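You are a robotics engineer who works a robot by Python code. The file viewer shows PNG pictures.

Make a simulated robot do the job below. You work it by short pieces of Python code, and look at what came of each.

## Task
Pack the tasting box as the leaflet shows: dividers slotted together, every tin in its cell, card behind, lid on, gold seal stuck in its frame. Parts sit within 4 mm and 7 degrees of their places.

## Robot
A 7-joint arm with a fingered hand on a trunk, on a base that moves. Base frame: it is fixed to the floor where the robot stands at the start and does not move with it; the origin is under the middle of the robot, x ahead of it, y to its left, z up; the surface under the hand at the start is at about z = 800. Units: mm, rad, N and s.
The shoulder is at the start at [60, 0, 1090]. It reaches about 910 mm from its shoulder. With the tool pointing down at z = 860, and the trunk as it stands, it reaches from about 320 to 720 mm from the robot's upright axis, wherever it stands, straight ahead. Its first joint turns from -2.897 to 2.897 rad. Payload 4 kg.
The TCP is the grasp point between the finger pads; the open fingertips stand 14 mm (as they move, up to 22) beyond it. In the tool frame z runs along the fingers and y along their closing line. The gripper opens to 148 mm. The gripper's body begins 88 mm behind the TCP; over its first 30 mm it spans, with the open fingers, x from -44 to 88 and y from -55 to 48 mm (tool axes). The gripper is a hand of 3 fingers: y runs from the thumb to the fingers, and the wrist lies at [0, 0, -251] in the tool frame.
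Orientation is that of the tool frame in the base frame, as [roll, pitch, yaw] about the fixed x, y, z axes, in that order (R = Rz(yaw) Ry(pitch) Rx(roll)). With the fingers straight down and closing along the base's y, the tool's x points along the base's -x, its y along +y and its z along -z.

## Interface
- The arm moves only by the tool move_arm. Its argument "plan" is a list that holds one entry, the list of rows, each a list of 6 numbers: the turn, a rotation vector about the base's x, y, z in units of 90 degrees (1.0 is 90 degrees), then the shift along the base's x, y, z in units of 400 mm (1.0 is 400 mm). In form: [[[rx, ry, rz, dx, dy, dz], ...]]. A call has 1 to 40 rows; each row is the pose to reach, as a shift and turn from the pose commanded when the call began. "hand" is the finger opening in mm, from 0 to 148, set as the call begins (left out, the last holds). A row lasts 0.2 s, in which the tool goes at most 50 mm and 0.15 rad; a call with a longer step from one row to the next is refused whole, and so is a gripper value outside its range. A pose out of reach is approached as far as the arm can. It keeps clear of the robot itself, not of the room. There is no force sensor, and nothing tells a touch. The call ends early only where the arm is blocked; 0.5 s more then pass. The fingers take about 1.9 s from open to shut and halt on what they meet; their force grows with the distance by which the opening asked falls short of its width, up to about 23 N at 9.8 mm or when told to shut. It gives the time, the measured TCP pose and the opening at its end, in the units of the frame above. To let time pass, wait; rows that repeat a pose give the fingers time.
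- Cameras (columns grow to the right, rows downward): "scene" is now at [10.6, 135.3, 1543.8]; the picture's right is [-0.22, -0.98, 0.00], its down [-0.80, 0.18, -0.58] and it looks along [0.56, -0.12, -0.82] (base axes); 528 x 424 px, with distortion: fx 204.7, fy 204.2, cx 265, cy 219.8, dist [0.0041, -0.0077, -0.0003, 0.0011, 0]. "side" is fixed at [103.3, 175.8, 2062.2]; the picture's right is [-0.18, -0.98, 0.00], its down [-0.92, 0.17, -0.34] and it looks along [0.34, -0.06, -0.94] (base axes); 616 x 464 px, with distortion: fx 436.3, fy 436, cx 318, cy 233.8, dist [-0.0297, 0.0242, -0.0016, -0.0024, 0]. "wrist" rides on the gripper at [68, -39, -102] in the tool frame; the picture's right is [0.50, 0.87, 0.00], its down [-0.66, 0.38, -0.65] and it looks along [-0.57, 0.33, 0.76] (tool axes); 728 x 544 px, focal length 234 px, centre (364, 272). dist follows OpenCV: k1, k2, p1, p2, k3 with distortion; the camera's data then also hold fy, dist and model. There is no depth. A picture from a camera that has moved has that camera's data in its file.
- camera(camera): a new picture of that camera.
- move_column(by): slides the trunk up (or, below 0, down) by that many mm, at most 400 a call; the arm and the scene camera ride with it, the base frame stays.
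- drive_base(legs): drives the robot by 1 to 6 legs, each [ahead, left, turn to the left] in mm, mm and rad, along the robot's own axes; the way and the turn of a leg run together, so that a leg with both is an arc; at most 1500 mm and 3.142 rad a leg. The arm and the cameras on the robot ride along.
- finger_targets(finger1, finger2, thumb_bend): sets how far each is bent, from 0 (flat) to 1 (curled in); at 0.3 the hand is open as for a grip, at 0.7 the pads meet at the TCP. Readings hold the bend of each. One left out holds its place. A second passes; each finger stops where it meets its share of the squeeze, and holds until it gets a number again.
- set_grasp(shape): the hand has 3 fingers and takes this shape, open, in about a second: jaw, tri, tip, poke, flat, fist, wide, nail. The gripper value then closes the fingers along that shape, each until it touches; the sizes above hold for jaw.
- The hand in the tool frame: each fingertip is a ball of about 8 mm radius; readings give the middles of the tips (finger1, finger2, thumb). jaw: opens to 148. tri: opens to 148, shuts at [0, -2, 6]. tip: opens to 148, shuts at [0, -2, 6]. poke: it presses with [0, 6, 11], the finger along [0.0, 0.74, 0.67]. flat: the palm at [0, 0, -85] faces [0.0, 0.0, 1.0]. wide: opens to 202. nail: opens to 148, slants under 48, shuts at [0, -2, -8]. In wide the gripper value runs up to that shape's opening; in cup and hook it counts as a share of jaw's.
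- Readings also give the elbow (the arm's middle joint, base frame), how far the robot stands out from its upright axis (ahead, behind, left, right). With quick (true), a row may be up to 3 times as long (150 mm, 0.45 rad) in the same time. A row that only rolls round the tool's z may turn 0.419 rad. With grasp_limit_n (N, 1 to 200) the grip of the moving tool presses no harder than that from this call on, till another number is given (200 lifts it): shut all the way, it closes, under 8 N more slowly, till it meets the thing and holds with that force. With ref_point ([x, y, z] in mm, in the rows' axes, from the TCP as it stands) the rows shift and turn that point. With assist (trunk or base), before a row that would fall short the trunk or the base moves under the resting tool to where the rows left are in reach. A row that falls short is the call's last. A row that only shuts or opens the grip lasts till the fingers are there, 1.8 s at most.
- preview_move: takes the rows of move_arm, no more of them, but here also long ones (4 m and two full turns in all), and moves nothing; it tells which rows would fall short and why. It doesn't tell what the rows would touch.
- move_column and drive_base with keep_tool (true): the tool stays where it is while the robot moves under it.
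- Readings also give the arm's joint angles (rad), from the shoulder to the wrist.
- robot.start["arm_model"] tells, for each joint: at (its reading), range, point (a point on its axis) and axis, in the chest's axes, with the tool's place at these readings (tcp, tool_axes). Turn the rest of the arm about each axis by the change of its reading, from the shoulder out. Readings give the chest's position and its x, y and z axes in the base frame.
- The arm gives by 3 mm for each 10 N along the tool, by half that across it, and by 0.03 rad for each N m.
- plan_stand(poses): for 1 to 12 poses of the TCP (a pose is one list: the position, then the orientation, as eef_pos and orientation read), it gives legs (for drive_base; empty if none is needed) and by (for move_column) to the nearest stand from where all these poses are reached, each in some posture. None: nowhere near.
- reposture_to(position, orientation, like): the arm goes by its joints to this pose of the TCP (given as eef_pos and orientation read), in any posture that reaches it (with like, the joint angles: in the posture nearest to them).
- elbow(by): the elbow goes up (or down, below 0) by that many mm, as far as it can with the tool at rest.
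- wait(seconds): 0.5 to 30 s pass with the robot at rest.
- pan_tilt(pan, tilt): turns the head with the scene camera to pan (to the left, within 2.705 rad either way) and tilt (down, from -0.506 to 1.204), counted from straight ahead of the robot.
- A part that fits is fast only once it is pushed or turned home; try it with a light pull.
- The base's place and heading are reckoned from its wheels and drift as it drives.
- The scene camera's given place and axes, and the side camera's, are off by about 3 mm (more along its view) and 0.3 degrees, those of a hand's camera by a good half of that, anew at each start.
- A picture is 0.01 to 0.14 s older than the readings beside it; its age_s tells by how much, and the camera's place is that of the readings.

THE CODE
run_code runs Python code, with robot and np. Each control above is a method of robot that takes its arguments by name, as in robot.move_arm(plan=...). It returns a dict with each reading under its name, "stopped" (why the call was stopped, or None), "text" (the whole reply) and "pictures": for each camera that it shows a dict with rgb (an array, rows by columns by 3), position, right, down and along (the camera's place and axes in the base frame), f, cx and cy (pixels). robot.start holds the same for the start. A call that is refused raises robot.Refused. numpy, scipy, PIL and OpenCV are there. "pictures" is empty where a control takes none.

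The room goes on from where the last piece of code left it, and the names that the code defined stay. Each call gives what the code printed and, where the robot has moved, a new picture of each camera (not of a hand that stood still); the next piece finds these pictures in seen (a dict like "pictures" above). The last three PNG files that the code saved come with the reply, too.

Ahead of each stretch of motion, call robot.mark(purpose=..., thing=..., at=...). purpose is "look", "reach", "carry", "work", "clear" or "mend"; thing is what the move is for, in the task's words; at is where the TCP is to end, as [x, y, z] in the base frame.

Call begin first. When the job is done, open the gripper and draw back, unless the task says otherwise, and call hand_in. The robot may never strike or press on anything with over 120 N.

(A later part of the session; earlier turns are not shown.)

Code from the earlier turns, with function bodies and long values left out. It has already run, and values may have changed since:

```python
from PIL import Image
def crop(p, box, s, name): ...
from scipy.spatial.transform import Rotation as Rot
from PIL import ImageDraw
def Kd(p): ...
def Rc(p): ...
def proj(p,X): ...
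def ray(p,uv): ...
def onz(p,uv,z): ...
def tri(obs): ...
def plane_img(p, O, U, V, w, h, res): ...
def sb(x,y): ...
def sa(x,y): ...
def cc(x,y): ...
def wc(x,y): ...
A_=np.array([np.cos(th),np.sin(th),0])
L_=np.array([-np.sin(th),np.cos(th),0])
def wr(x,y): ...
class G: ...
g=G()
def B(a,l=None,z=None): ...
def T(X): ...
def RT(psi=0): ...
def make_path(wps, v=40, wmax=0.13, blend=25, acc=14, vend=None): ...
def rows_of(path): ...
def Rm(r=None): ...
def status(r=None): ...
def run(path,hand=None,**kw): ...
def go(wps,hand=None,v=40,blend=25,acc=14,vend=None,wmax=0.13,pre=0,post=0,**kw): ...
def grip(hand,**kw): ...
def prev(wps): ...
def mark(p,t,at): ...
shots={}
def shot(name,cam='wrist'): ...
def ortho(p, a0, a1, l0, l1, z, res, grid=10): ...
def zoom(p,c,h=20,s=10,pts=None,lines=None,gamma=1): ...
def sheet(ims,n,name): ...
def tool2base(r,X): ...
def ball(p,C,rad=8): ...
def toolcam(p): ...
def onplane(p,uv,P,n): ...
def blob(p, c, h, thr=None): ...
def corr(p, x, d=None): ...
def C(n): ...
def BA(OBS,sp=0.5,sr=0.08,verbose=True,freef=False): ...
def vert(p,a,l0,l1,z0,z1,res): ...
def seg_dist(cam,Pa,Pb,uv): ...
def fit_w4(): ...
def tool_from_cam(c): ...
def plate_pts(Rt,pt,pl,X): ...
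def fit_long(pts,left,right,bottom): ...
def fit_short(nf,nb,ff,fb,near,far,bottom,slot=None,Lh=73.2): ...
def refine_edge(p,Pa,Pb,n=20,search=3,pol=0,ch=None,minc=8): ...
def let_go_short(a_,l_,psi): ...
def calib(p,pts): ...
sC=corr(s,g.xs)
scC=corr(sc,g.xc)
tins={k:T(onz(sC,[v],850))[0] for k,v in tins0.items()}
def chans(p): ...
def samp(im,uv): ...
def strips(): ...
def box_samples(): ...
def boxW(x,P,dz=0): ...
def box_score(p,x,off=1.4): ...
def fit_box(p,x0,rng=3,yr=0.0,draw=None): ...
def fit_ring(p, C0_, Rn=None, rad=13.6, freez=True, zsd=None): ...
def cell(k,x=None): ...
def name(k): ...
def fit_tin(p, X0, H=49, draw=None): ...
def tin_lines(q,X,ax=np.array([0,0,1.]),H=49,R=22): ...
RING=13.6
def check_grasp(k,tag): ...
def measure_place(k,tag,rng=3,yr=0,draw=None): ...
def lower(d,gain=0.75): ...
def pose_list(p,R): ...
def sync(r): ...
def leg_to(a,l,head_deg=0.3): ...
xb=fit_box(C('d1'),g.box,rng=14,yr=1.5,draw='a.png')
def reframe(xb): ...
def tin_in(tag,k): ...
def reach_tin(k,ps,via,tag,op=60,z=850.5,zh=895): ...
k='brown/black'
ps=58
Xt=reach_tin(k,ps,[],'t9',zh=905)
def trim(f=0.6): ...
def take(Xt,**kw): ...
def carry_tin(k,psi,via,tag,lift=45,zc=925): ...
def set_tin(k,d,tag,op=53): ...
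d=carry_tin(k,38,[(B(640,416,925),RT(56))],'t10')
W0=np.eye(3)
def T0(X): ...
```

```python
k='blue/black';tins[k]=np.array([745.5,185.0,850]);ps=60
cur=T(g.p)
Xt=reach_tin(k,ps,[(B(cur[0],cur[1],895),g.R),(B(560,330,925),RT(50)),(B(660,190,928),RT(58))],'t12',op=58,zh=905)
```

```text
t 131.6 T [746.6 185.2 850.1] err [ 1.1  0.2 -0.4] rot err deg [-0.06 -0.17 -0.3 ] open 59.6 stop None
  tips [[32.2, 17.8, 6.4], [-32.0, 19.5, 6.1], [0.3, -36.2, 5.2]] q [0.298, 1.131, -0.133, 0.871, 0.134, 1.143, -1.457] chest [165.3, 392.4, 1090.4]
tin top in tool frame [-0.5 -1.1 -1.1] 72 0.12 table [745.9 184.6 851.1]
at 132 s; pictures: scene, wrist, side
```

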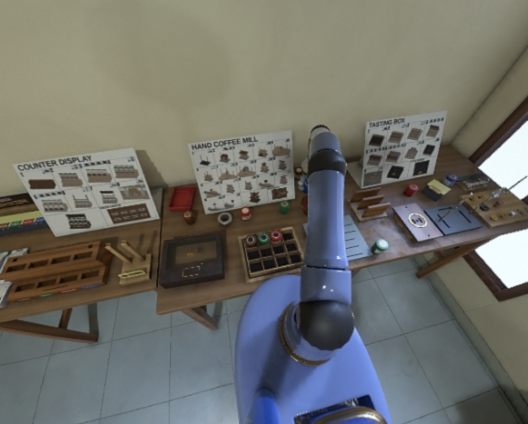

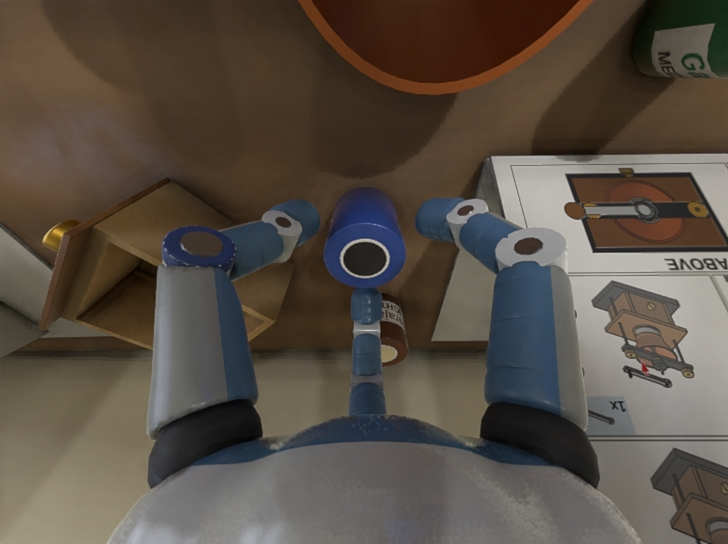

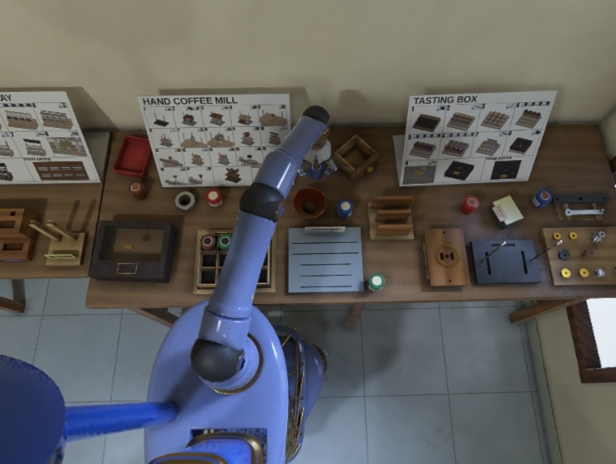

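```python
take(Xt)
d=carry_tin(k,85,[(B(735,186,927),RT(60)),(B(640,225,930),RT(68))],'t13')
if g.ok and np.abs(d[:2]).max()<5: set_tin(k,d,'t14')
```

```text
t 132.9 T [746.7 185.1 850.1] err [ 1.2  0.1 -0.4] rot err deg [-0.06 -0.17 -0.3 ] open 42.6 stop None
  tips [[22.7, 13.4, 5.3], [-25.1, 14.3, 6.2], [0.1, -30.7, 4.6]] q [0.298, 1.129, -0.134, 0.873, 0.134, 1.143, -1.457] chest [165.5, 392.3, 1090.4]
t 136.5 T [500.2 356.4 891.8] err [ 0.4  0.2 -0.7] rot err deg [-0.04 -0.05  0.02] open 42.4 stop None
  tips [[23.0, 13.2, 4.9], [-23.8, 13.5, 5.1], [0.8, -29.3, 4.8]] q [0.11, 0.33, -0.033, 2.248, 0.021, 0.565, -1.648] chest [165.4, 392.4, 1089.6]
box [450.05 429.4  838.09   0.28] n 139 145 rms 0.27
tin in tool [-0.47 -1.6  -1.3 ] 72 0.13 by tips [-0.5 -1.6] top [499.4 354.5 893.2] cell [500.4 354.1 838.1] shift [  1.1  -0.4 -36. ]
t 138.3 T [501.  356.2 855.1] err [ 0.4  0.4 -0.4] rot err deg [-0.04 -0.05  0.02] open 41.2 stop None
  tips [[22.0, 13.3, 4.9], [-24.5, 13.8, 6.6], [0.8, -29.3, 4.8]] q [0.115, 0.428, -0.024, 2.258, 0.024, 0.457, -1.649] chest [165.2, 392.4, 1089.6]
box [449.82 430.23 837.4    0.43] n 98 147 rms 0.27
tin in tool [-1.22 -1.14 -0.69] 72 0.1 by tips [-1.4 -1.6] top [500.8 356.2 856. ] cell [500.4 355.1 837.4] shift [-0.4 -1.2  0.5]
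t 139.5 T [501.2 356.  854.7] err [ 0.6  0.2 -0.8] rot err deg [-0.04 -0.05  0.02] open 51.9 stop None
  tips [[28.8, 16.5, 6.6], [-30.3, 15.8, 6.1], [-0.5, -33.9, 6.1]] q [0.117, 0.428, -0.024, 2.258, 0.024, 0.456, -1.649] chest [165.3, 392.4, 1089.6]
at 140 s; pictures: scene, wrist, side, a.png
```

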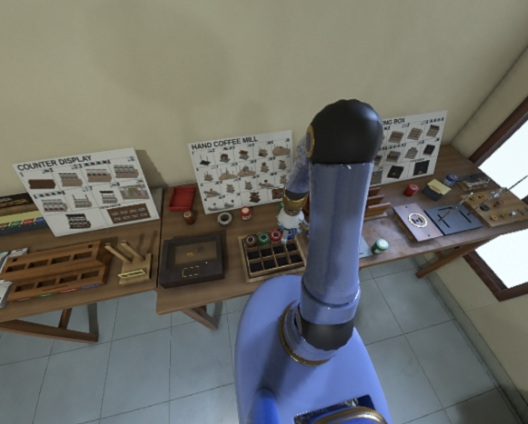

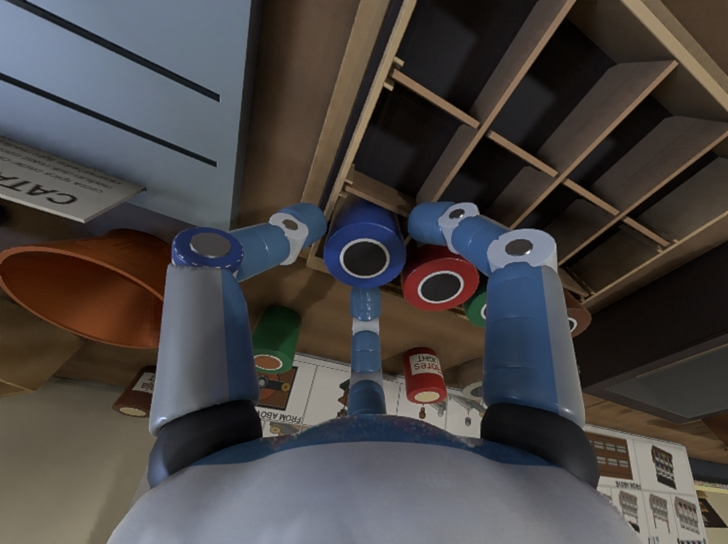

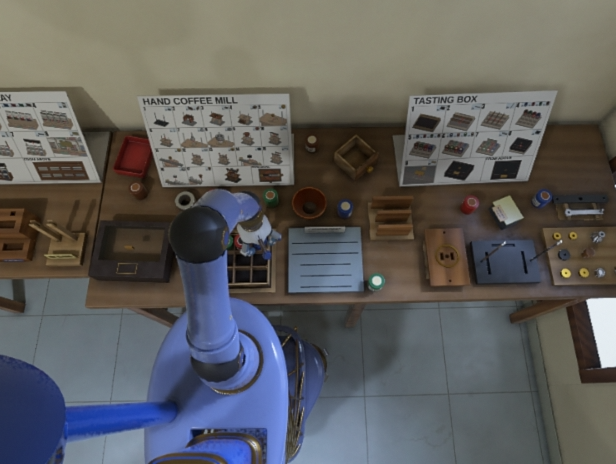

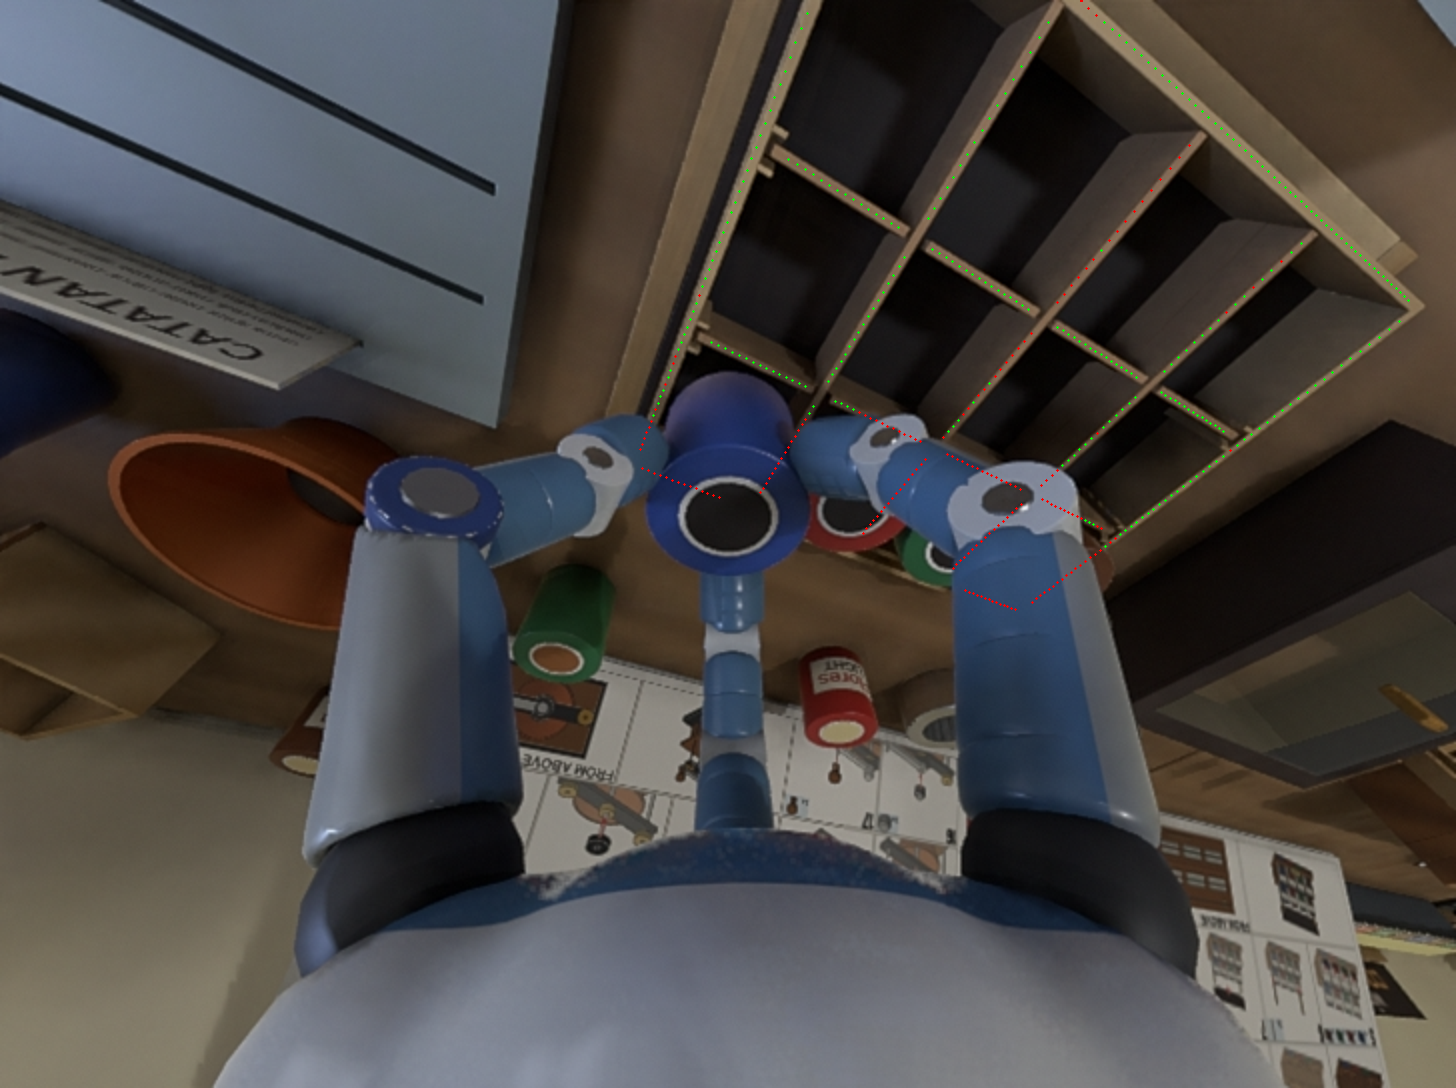

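```python
k='brown/brown';tins[k]=np.array([682,746.5,850]);ps=115
cur=T(g.p)
Xt=reach_tin(k,ps,[(B(cur[0],cur[1],895),g.R),(B(540,450,925),RT(92)),(B(665,730,925),RT(113))],'t15',op=60,zh=900,z=852.3)
```

```text
t 143.8 T [682.4 745.4 851. ] err [ 0.4 -1.1 -1.3] rot err deg [ 0.39  0.06 -0.17] open 59.6 stop None
  tips [[32.9, 18.8, 6.0], [-33.2, 18.6, 5.4], [0.0, -38.0, 5.3]] q [-0.511, 1.114, 0.157, 0.899, -0.152, 1.134, -1.363] chest [165.5, 392.5, 1089.5]
tin top in tool frame [ 1.8 -2.8  1. ] 72 0.14 table [679.7 743.4 850.9]
at 144 s; pictures: scene, wrist, side
```

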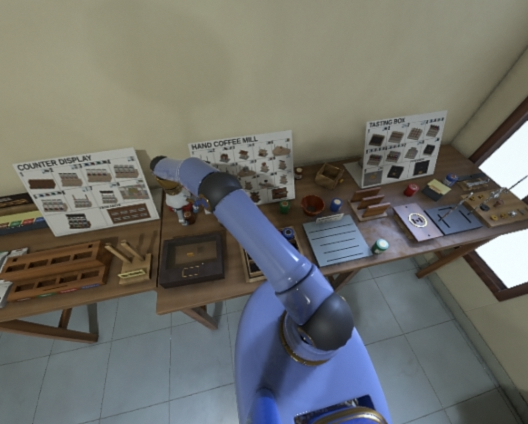

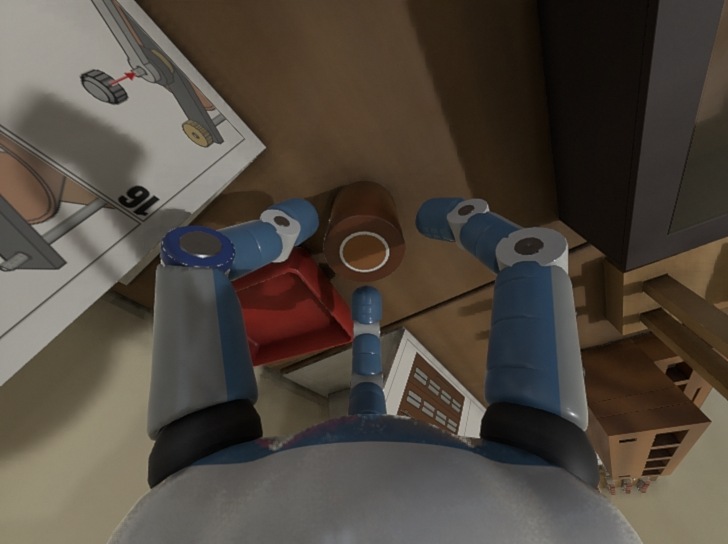

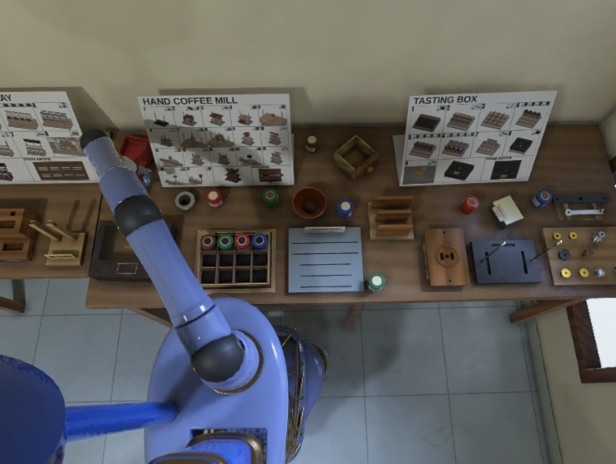

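```python
take(Xt)
d=carry_tin(k,110,[(B(668,735,932),RT(115))],'t16',zc=932)
if g.ok and np.abs(d[:2]).max()<5: set_tin(k,d,'t17',op=52)
```

```text
t 145.1 T [682.1 743.3 851.8] err [ 0.5 -0.4 -0.5] rot err deg [ 0.39  0.06 -0.17] open 39.1 stop None
  tips [[24.1, 14.5, 6.6], [-23.5, 14.1, 5.6], [-0.1, -27.4, 5.7]] q [-0.508, 1.107, 0.157, 0.915, -0.152, 1.126, -1.363] chest [165.8, 392.1, 1088.6]
t 148.9 T [447.4 506.5 891.5] err [-1.4  0.4 -1. ] rot err deg [ 0.31 -0.07 -0.1 ] open 40.3 stop None
  tips [[24.1, 14.5, 6.6], [-23.0, 13.5, 6.6], [-0.2, -27.5, 4.7]] q [-0.222, 0.251, 0.122, 2.379, -0.054, 0.513, -1.534] chest [165.5, 392.0, 1088.7]
box [448.99 430.48 835.13   0.41] n 116 79 rms 0.14
tin in tool [ 0.75 -0.42  0.55] 72 0.11 by tips [ 0.8 -0.1] top [446.1 506.2 890.1] cell [448.5 505.3 835.1] shift [  2.3  -1.1 -35.9]
t 150.6 T [452.2 503.8 856.1] err [ 1.4 -1.5  0.5] rot err deg [ 0.31 -0.07 -0.1 ] open 40.3 stop None
  tips [[24.1, 14.5, 6.6], [-23.0, 13.5, 6.6], [-0.2, -27.5, 4.7]] q [-0.232, 0.363, 0.105, 2.384, -0.087, 0.394, -1.513] chest [165.4, 391.9, 1088.8]
box [450.07 430.53 836.07   0.46] n 97 66 rms 0.12
tin in tool [ 0.98 -0.64  0.02] 72 0.1 by tips [ 0.8 -0.1] top [450.  504.7 856.2] cell [449.5 505.3 836.1] shift [-0.6  0.5 -1. ]
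t 151.9 T [450.7 505.4 855.1] err [-0.   0.1 -0.5] rot err deg [ 0.31 -0.07 -0.1 ] open 51.5 stop None
  tips [[28.8, 17.3, 6.5], [-29.2, 17.1, 5.9], [0.1, -34.2, 5.8]] q [-0.234, 0.365, 0.103, 2.384, -0.087, 0.393, -1.511] chest [165.6, 391.9, 1088.7]
at 152 s; pictures: scene, wrist, side, a.png
```

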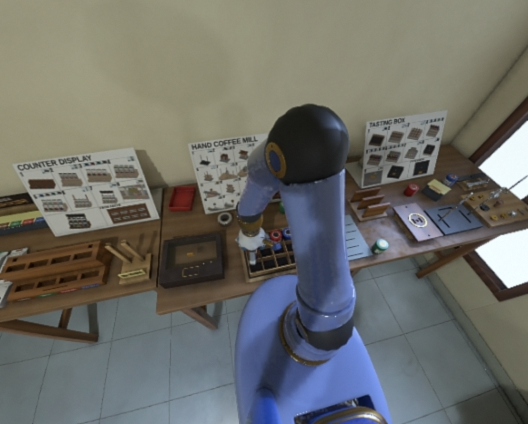

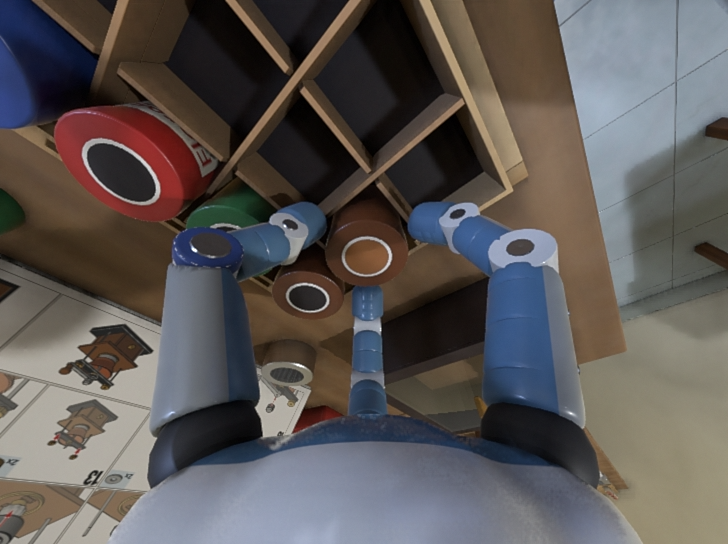

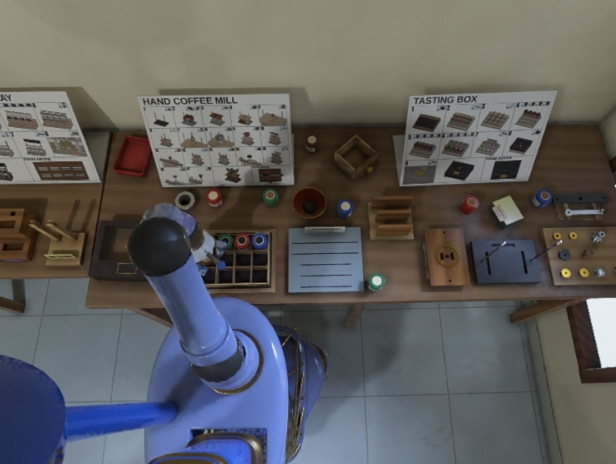

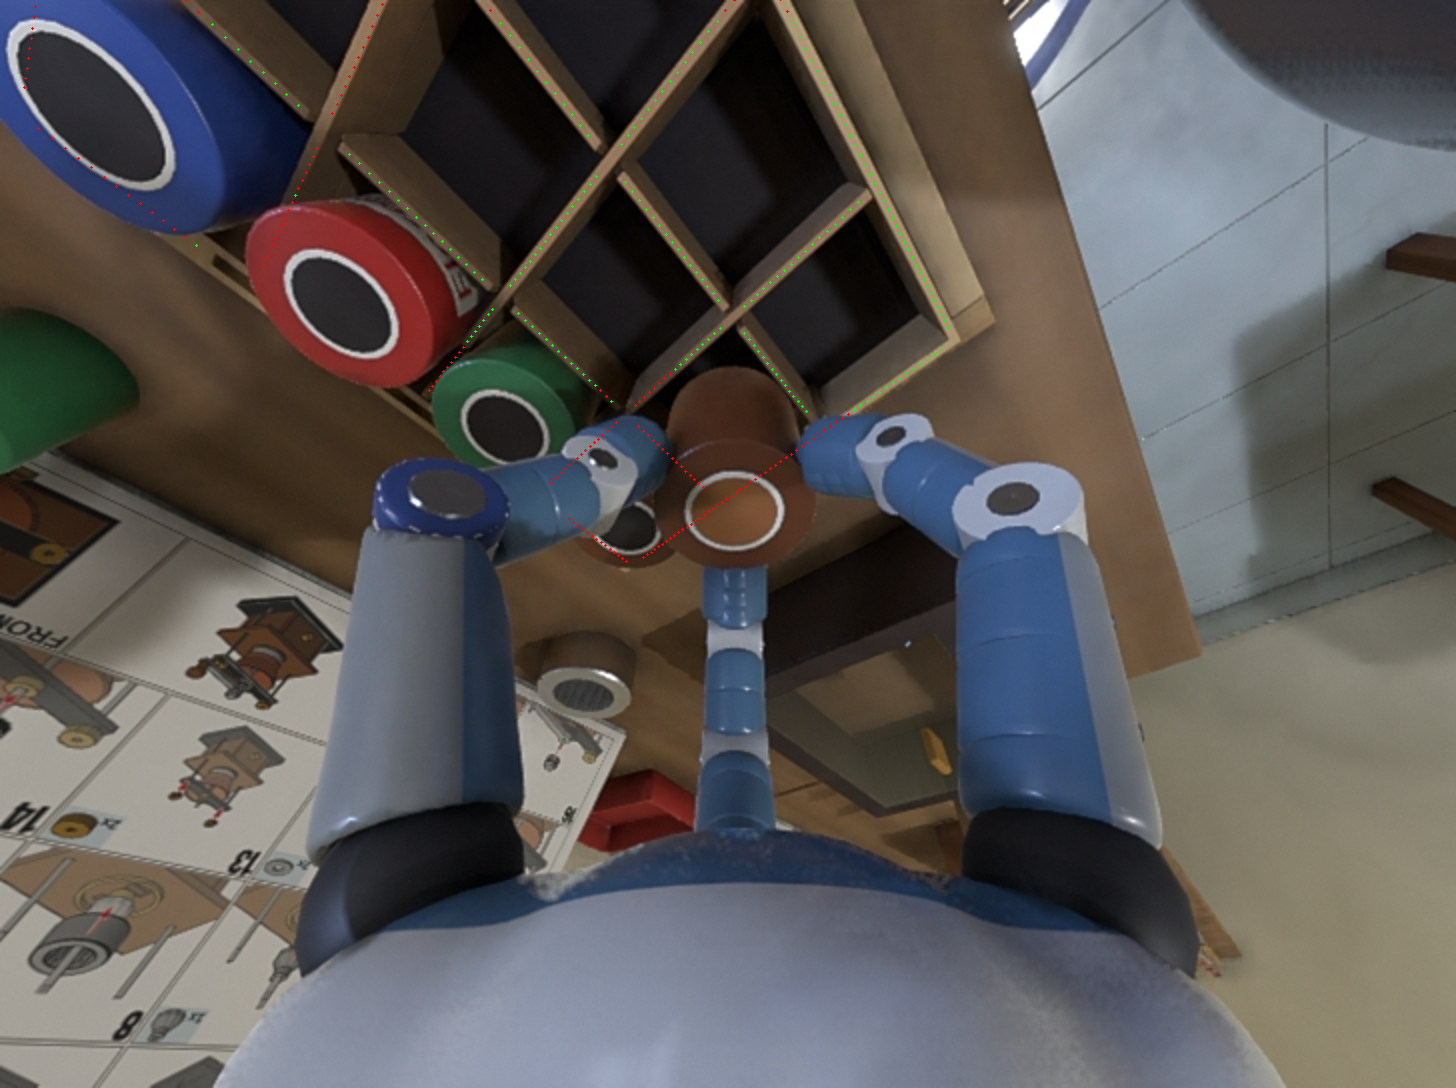

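```python
k='green/brown';tins[k]=np.array([648,326.8,850]);ps=75
cur=T(g.p)
Xt=reach_tin(k,ps,[(B(cur[0],cur[1],897),g.R),(B(560,410,912),RT(92))],'t18',op=60,zh=898,z=852.3)
if np.linalg.norm(Xt[:2])<5 and abs(Xt[2])<3:
    take(Xt)
    d=carry_tin(k,105,[(B(638,333,930),RT(77))],'t19',zc=932)
```

```text
t 155.3 T [648.8 326.  850.6] err [ 0.8 -0.8 -1.7] rot err deg [ 0.24 -0.12 -0.  ] open 59.8 stop None
  tips [[32.2, 18.7, 5.9], [-32.1, 19.0, 6.1], [0.0, -38.3, 5.9]] q [0.103, 0.733, -0.073, 1.665, 0.079, 0.744, -1.527] chest [165.8, 391.8, 1089.1]
tin top in tool frame [-0.3 -0.1  0.9] 72 0.11 table [648.5 328.  851.3]
t 156.6 T [646.9 326.8 851.7] err [-1.1  0.  -0.6] rot err deg [ 0.1 -0.2 -0. ] open 41.4 stop None
  tips [[25.3, 14.5, 6.3], [-23.4, 14.3, 5.9], [-0.2, -29.3, 6.1]] q [0.103, 0.731, -0.073, 1.67, 0.079, 0.74, -1.527] chest [165.7, 391.9, 1089.1]
t 160.0 T [449.7 455.2 891.6] err [ 0.5 -0.3 -0.9] rot err deg [ 0.15  0.22 -0.2 ] open 41.1 stop None
  tips [[24.5, 14.3, 4.8], [-23.4, 13.7, 6.1], [-0.4, -28.0, 4.8]] q [-0.098, 0.234, 0.08, 2.414, -0.035, 0.499, -1.628] chest [164.7, 392.8, 1089.9]
box [449.   430.54 835.52   0.33] n 131 81 rms 0.16
tin in tool [ 0.77 -0.56  0.42] 72 0.11 by tips [ 0.7 -0.2] top [447.3 455.  889.5] cell [448.9 454.7 835.5] shift [  1.7  -0.3 -34.8]
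at 160 s; pictures: scene, wrist, side, a.png
```

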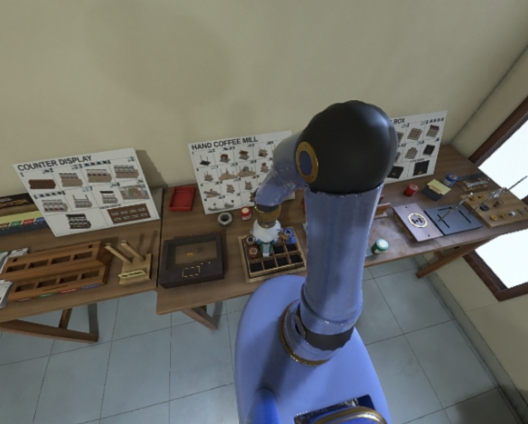

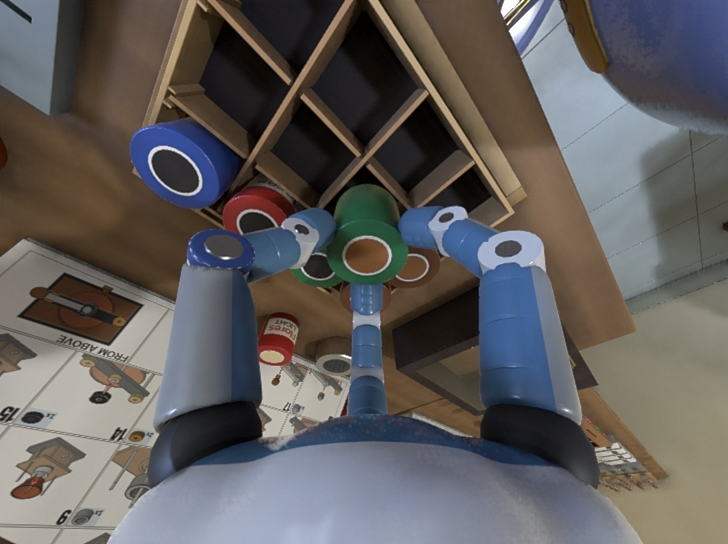

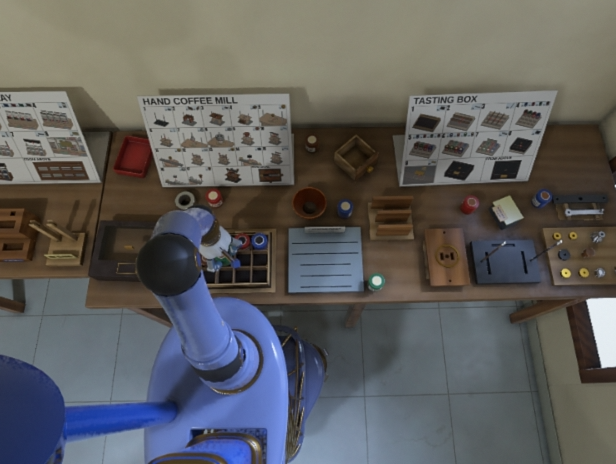

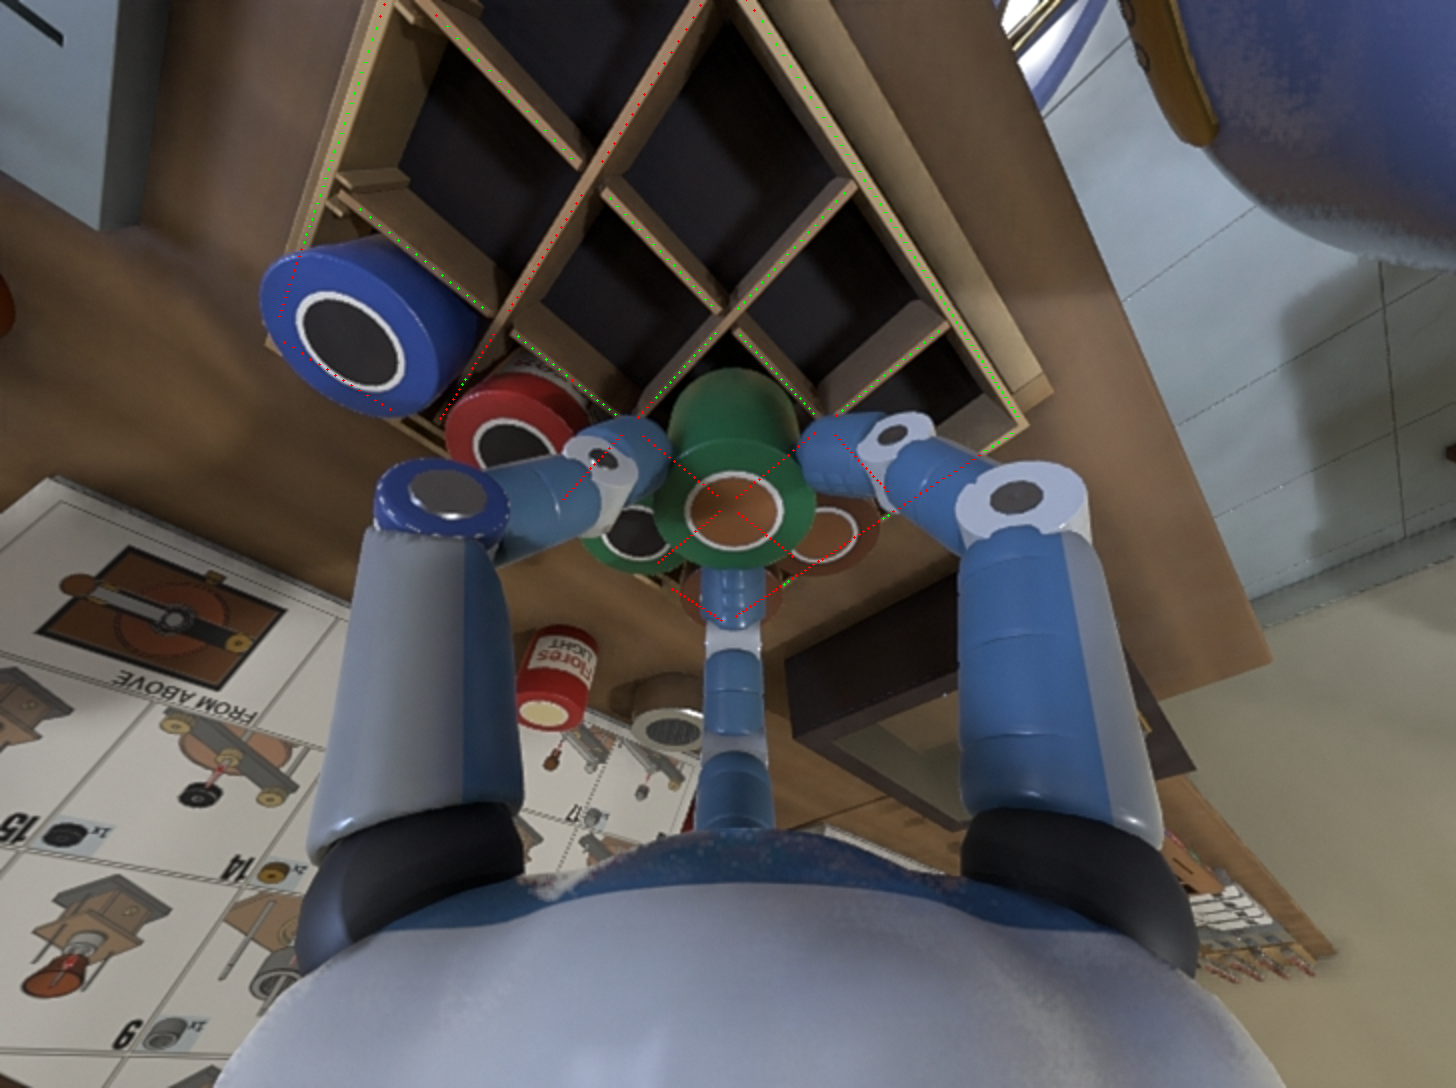

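```python
set_tin(k,d,'t20',op=51)
d=measure_place(k,'t21')
crop(shots['t21'],(200,140,540,380),4,'a.png')
```

```text
t 161.8 T [450.5 454.  856.5] err [ 0.  -1.3 -0.2] rot err deg [ 0.15  0.22 -0.2 ] open 41.1 stop None
  tips [[24.5, 14.3, 4.8], [-24.0, 13.0, 5.3], [-0.4, -28.0, 4.8]] q [-0.106, 0.344, 0.07, 2.423, -0.059, 0.38, -1.607] chest [164.7, 392.8, 1089.9]
box [450.19 429.95 836.36   0.43] n 121 64 rms 0.16
tin in tool [ 0.76 -0.51  0.37] 72 0.12 by tips [ 0.6 -0.1] top [449.7 454.  856.2] cell [450.  454.2 836.4] shift [ 0.4  0.1 -0.8]
t 163.0 T [451.5 453.8 856.1] err [ 1.1 -1.5 -0.6] rot err deg [ 0.15  0.22 -0.2 ] open 49.9 stop None
  tips [[28.0, 16.0, 5.6], [-27.5, 16.0, 5.4], [0.0, -32.2, 6.3]] q [-0.106, 0.347, 0.07, 2.423, -0.059, 0.377, -1.607] chest [164.7, 392.8, 1089.8]
box [449.89 431.5  836.66   0.31] n 126 64 rms 0.16
tin in tool [ 0.82 -0.51 -0.71] 72 0.1 by tips [ 0.2 -0.1] top [449.5 455.6 856.4] cell [449.8 455.7 836.7] shift [ 0.4  0.1 -0.7]
at 163 s; pictures: scene, wrist, side, a.png
```

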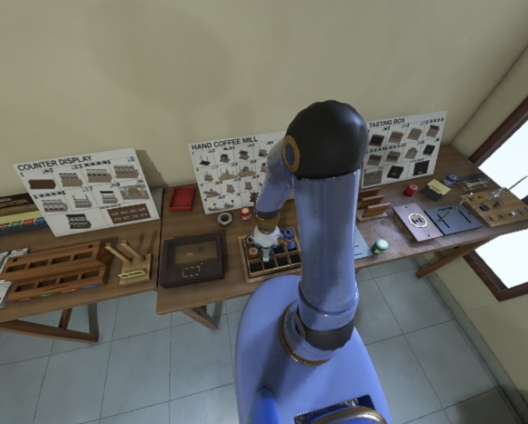

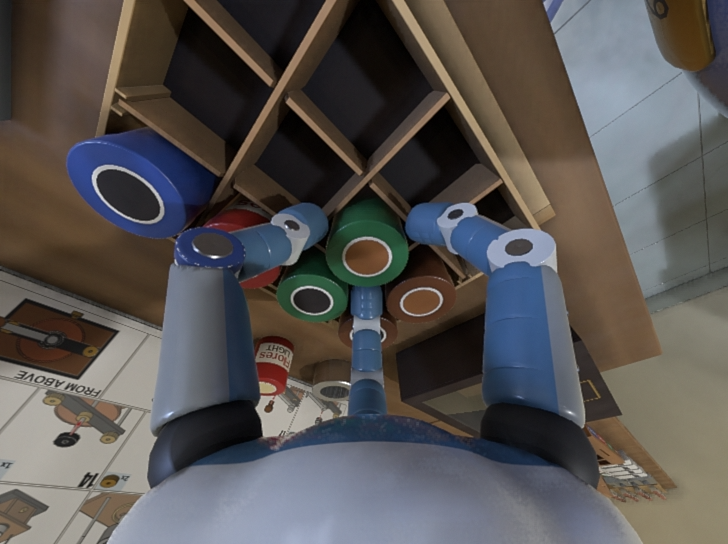

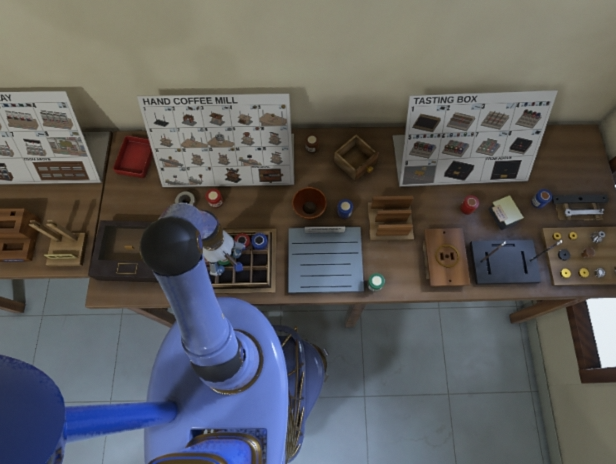

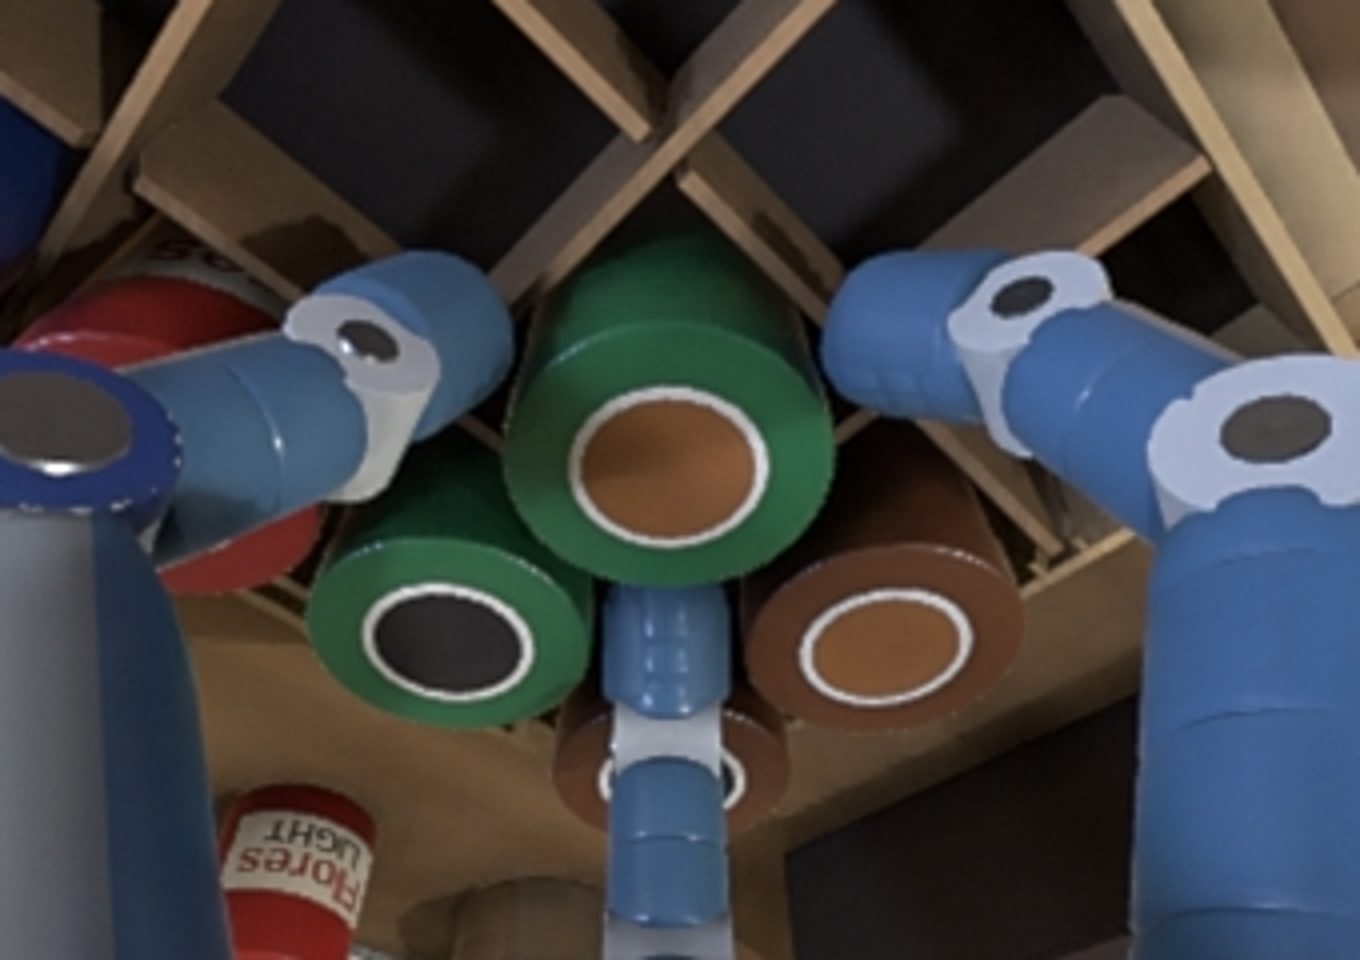

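```python
def rawortho(p,x0,x1,y0,y1,z,res):
    img=plane_img(p,[x1,y1,z],[0,-1,0],[-1,0,0],y1-y0,x1-x0,res);im=Image.fromarray((255*(img/255.)**0.7).astype(np.uint8));d_=ImageDraw.Draw(im)
    for x in range(int(np.ceil(x0/50))*50,int(x1)+1,50):
        d_.text((2,(x1-x)/res-5),str(x),fill=(255,255,0))
        for y in range(int(np.ceil(y0/50))*50,int(y1)+1,50):
            d_.ellipse([(y1-y)/res-1,(x1-x)/res-1,(y1-y)/res+1,(x1-x)/res+1],fill=(255,255,0));d_.text(((y1-y)/res-8,2),str(y),fill=(255,255,0))
    return im
sN=corr(seen['side'],g.xs)
sheet([rawortho(C('w0'),-100,450,-400,400,80,1.2),rawortho(C('w13'),-100,450,-400,400,80,1.2),rawortho(C('t1'),-100,450,-400,400,80,1.2),rawortho(sN,-50,500,-100,700,80,1.2),rawortho(sC,-100,450,-400,400,80,1.2),rawortho(C('w22'),-100,450,-400,400,80,1.2)],2,'a.png')
crop(seen['side'],(260,290,420,464),6,'b.png')
```

```text
at 163 s; pictures: a.png, b.png
```

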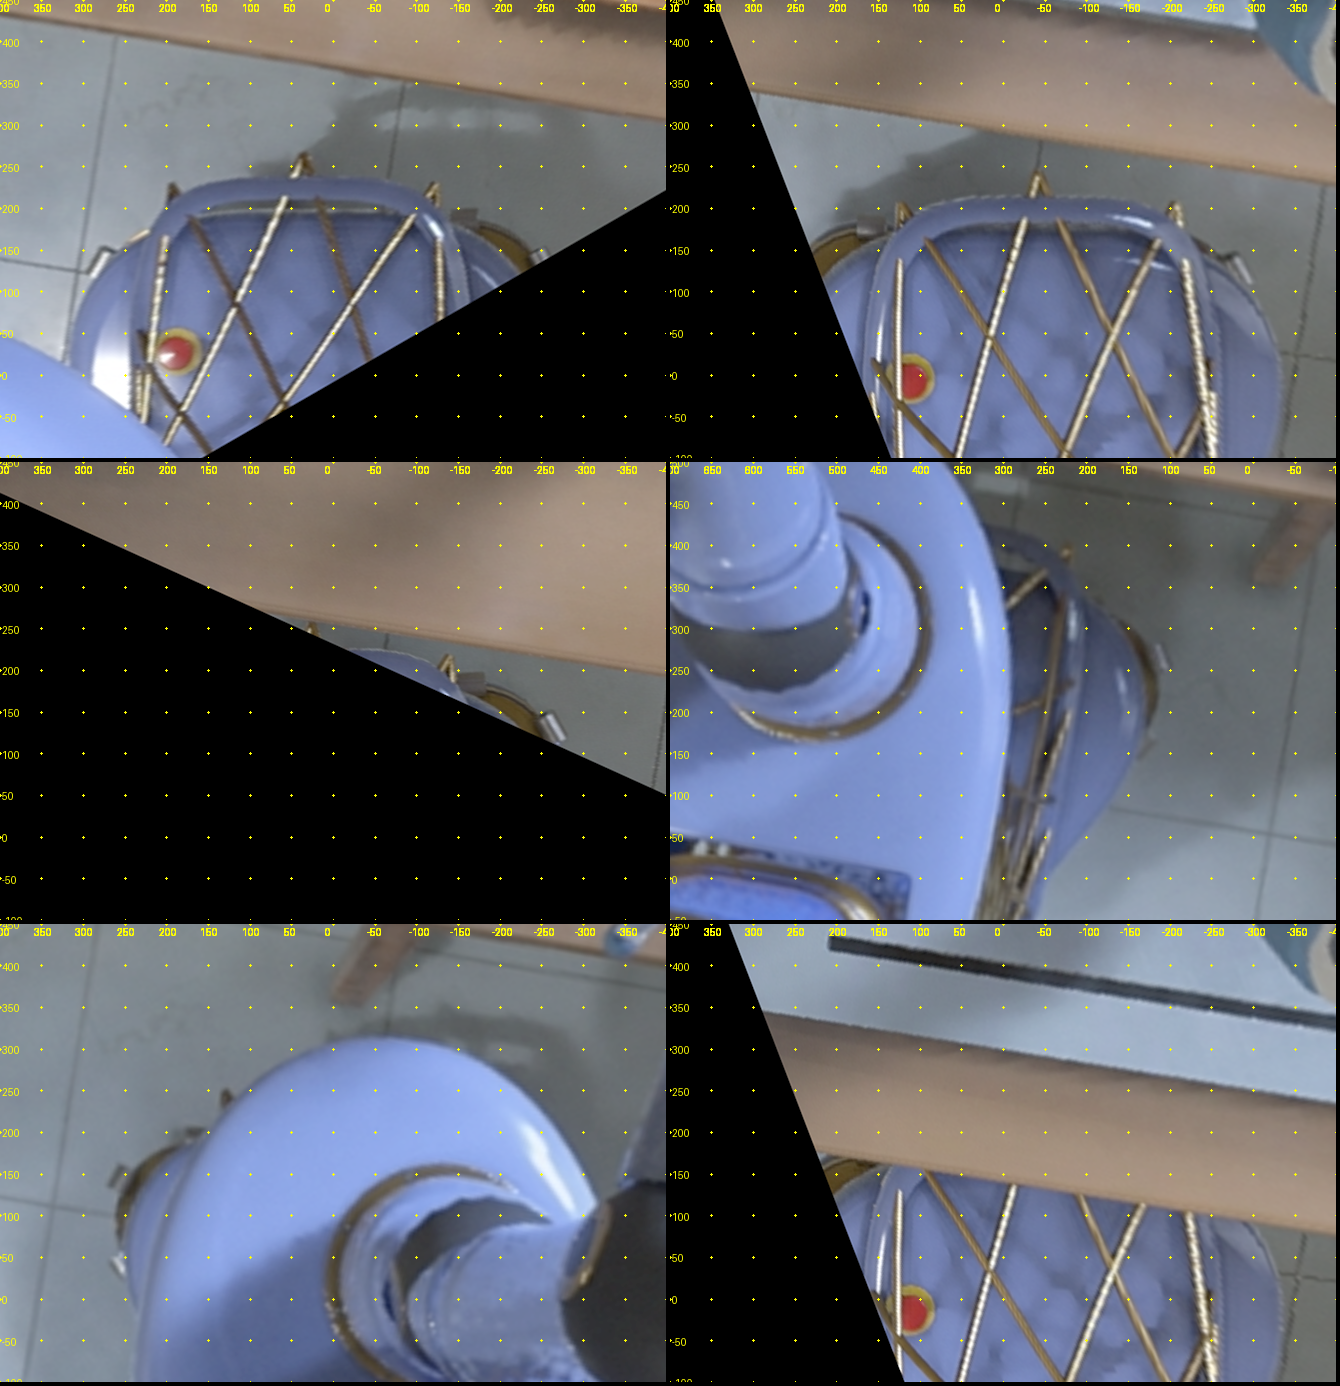

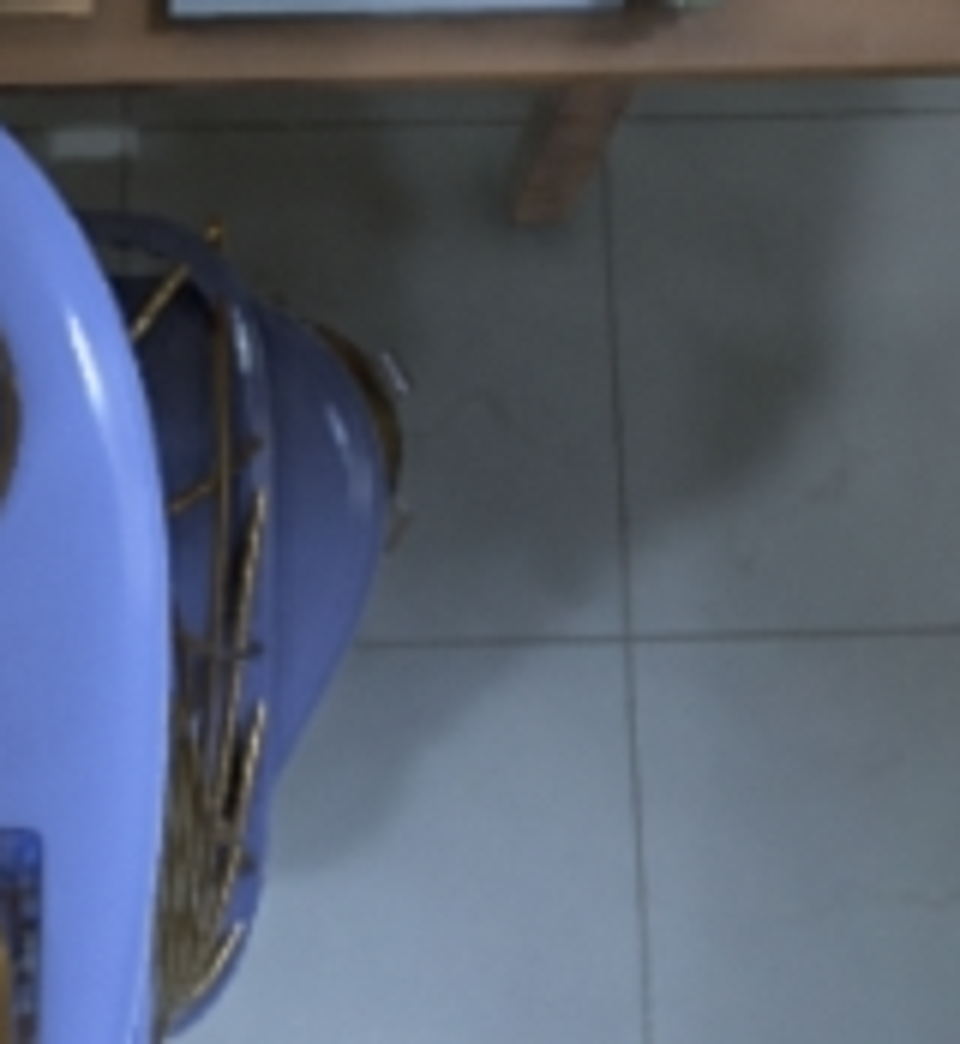

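```python
cur=T(g.p)
go([(B(cur[0],cur[1],897),g.R),(B(520,420,945),RT(20))],v=42,blend=14,hand=None)
lg=leg_to(90,-115,0.3);print(lg)
mark('reach',name('red/brown'),B(617,-290,852))
r=robot.drive_base(legs=[lg]);print(r['text']);sync(r)
shot('d2')
for kk in ('red/brown','blue/brown'): tin_in('d2',kk)
crop(shots['d2'],(0,0,728,544),2,'a.png')
```

```text
t 166.7 T [521.2 420.5 944.4] err [ 1.2  0.5 -0.6] rot err deg [ 0.2  -0.21 -0.29] open 50.7 stop None
  tips [[29.2, 17.1, 5.2], [-29.0, 16.9, 6.1], [0.0, -32.2, 6.3]] q [-0.206, 0.251, -0.182, 2.15, 0.07, 0.742, -0.372] chest [164.7, 392.9, 1089.8]
[-6.491959384491089, -520.709575804622, 0.005491832957580933]
time: 170.0
eef_pos: [497.1, -179.0, 943.1]
orientation: [3.136, -0.002, 1.772]
opening: 50.7
shape: jaw
bend: [0.57, 0.56, 0.56]
fingertips: [[29.2, 17.1, 5.2], [-29.0, 16.9, 6.1], [0.0, -32.2, 6.3]]
joint angles: [-0.206, 0.25, -0.182, 2.15, 0.07, 0.744, -0.374]
elbow: [255.5, -141.7, 1407.2]
trunk travel left (down, up): [-525.0, 65.0]
robot x, y, heading: [76.2, -135.1, -0.149]
stands out: [485.0, 328.0, 323.0, 302.0]
chest position: [74.7, -133.3, 1089.6]
chest axes: [[0.9887, -0.1499, -0.0003], [0.1499, 0.9887, 0.0003], [0.0002, -0.0004, 1.0]]
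head pan, tilt: [-0.218, 0.956]
t 170.0 T [ 516.6 -105.   943.1] err [0. 0. 0.] rot err deg [ 0.22 -0.26  0.  ] open 50.7 stop None
  tips [[29.2, 17.1, 5.2], [-29.0, 16.9, 6.1], [0.0, -32.2, 6.3]] q [-0.206, 0.25, -0.182, 2.15, 0.07, 0.744, -0.374] chest [74.7, -133.3, 1089.6]
psi 20.91 robot [76.2, -135.1, -0.149] [  94.2 -130.3    0. ]
red/brown [ 617.4 -299.   850. ] 60 0.58 was [ 617.2 -289.8  850. ]
Traceback (most recent call last):
  File "code70", line 8, in <module>
    for kk in ('red/brown','blue/brown'): tin_in('d2',kk)
                                          ~~~~~~^^^^^^^^^
  File "code60", line 10, in tin_in
    X,m,r=fit_ring(C(tag),B(tins[k]),rad=RING+0.1,freez=False);print(k,T(X),m,r,'was',tins[k]);return T(X)
          ~~~~~~~~^^^^^^^^^^^^^^^^^^^^^^^^^^^^^^^^^^^^^^^^^^^^
  File "code49", line 87, in fit_ring
    v=ray(p,uv[np.arange(len(t)),i+8][good])
  File "code2", line 23, in ray
    n=cv2.undistortPoints(uv.reshape(-1,1,2),K,d).reshape(-1,2)
      ~~~~~~~~~~~~~~~~~~~^^^^^^^^^^^^^^^^^^^^^^^^
cv2.error: OpenCV(4.12.0) /io/opencv/modules/calib3d/src/undistort.dispatch.cpp:347: error: (-215:Assertion failed) CV_IS_MAT(_src) && CV_IS_MAT(_dst) && (_src->rows == 1 || _src->cols == 1) && (_dst->rows == 1 || _dst->cols == 1) && _src->cols + _src->rows - 1 == _dst->rows + _dst->cols - 1 && (CV_MAT_TYPE(_src->type) == CV_32FC2 || CV_MAT_TYPE(_src->type) == CV_64FC2) && (CV_MAT_TYPE(_dst->type) == CV_32FC2 || CV_MAT_TYPE(_dst->type) == CV_64FC2) in function 'cvUndistortPointsInternal'
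at 170 s; pictures: scene, wrist, side
```

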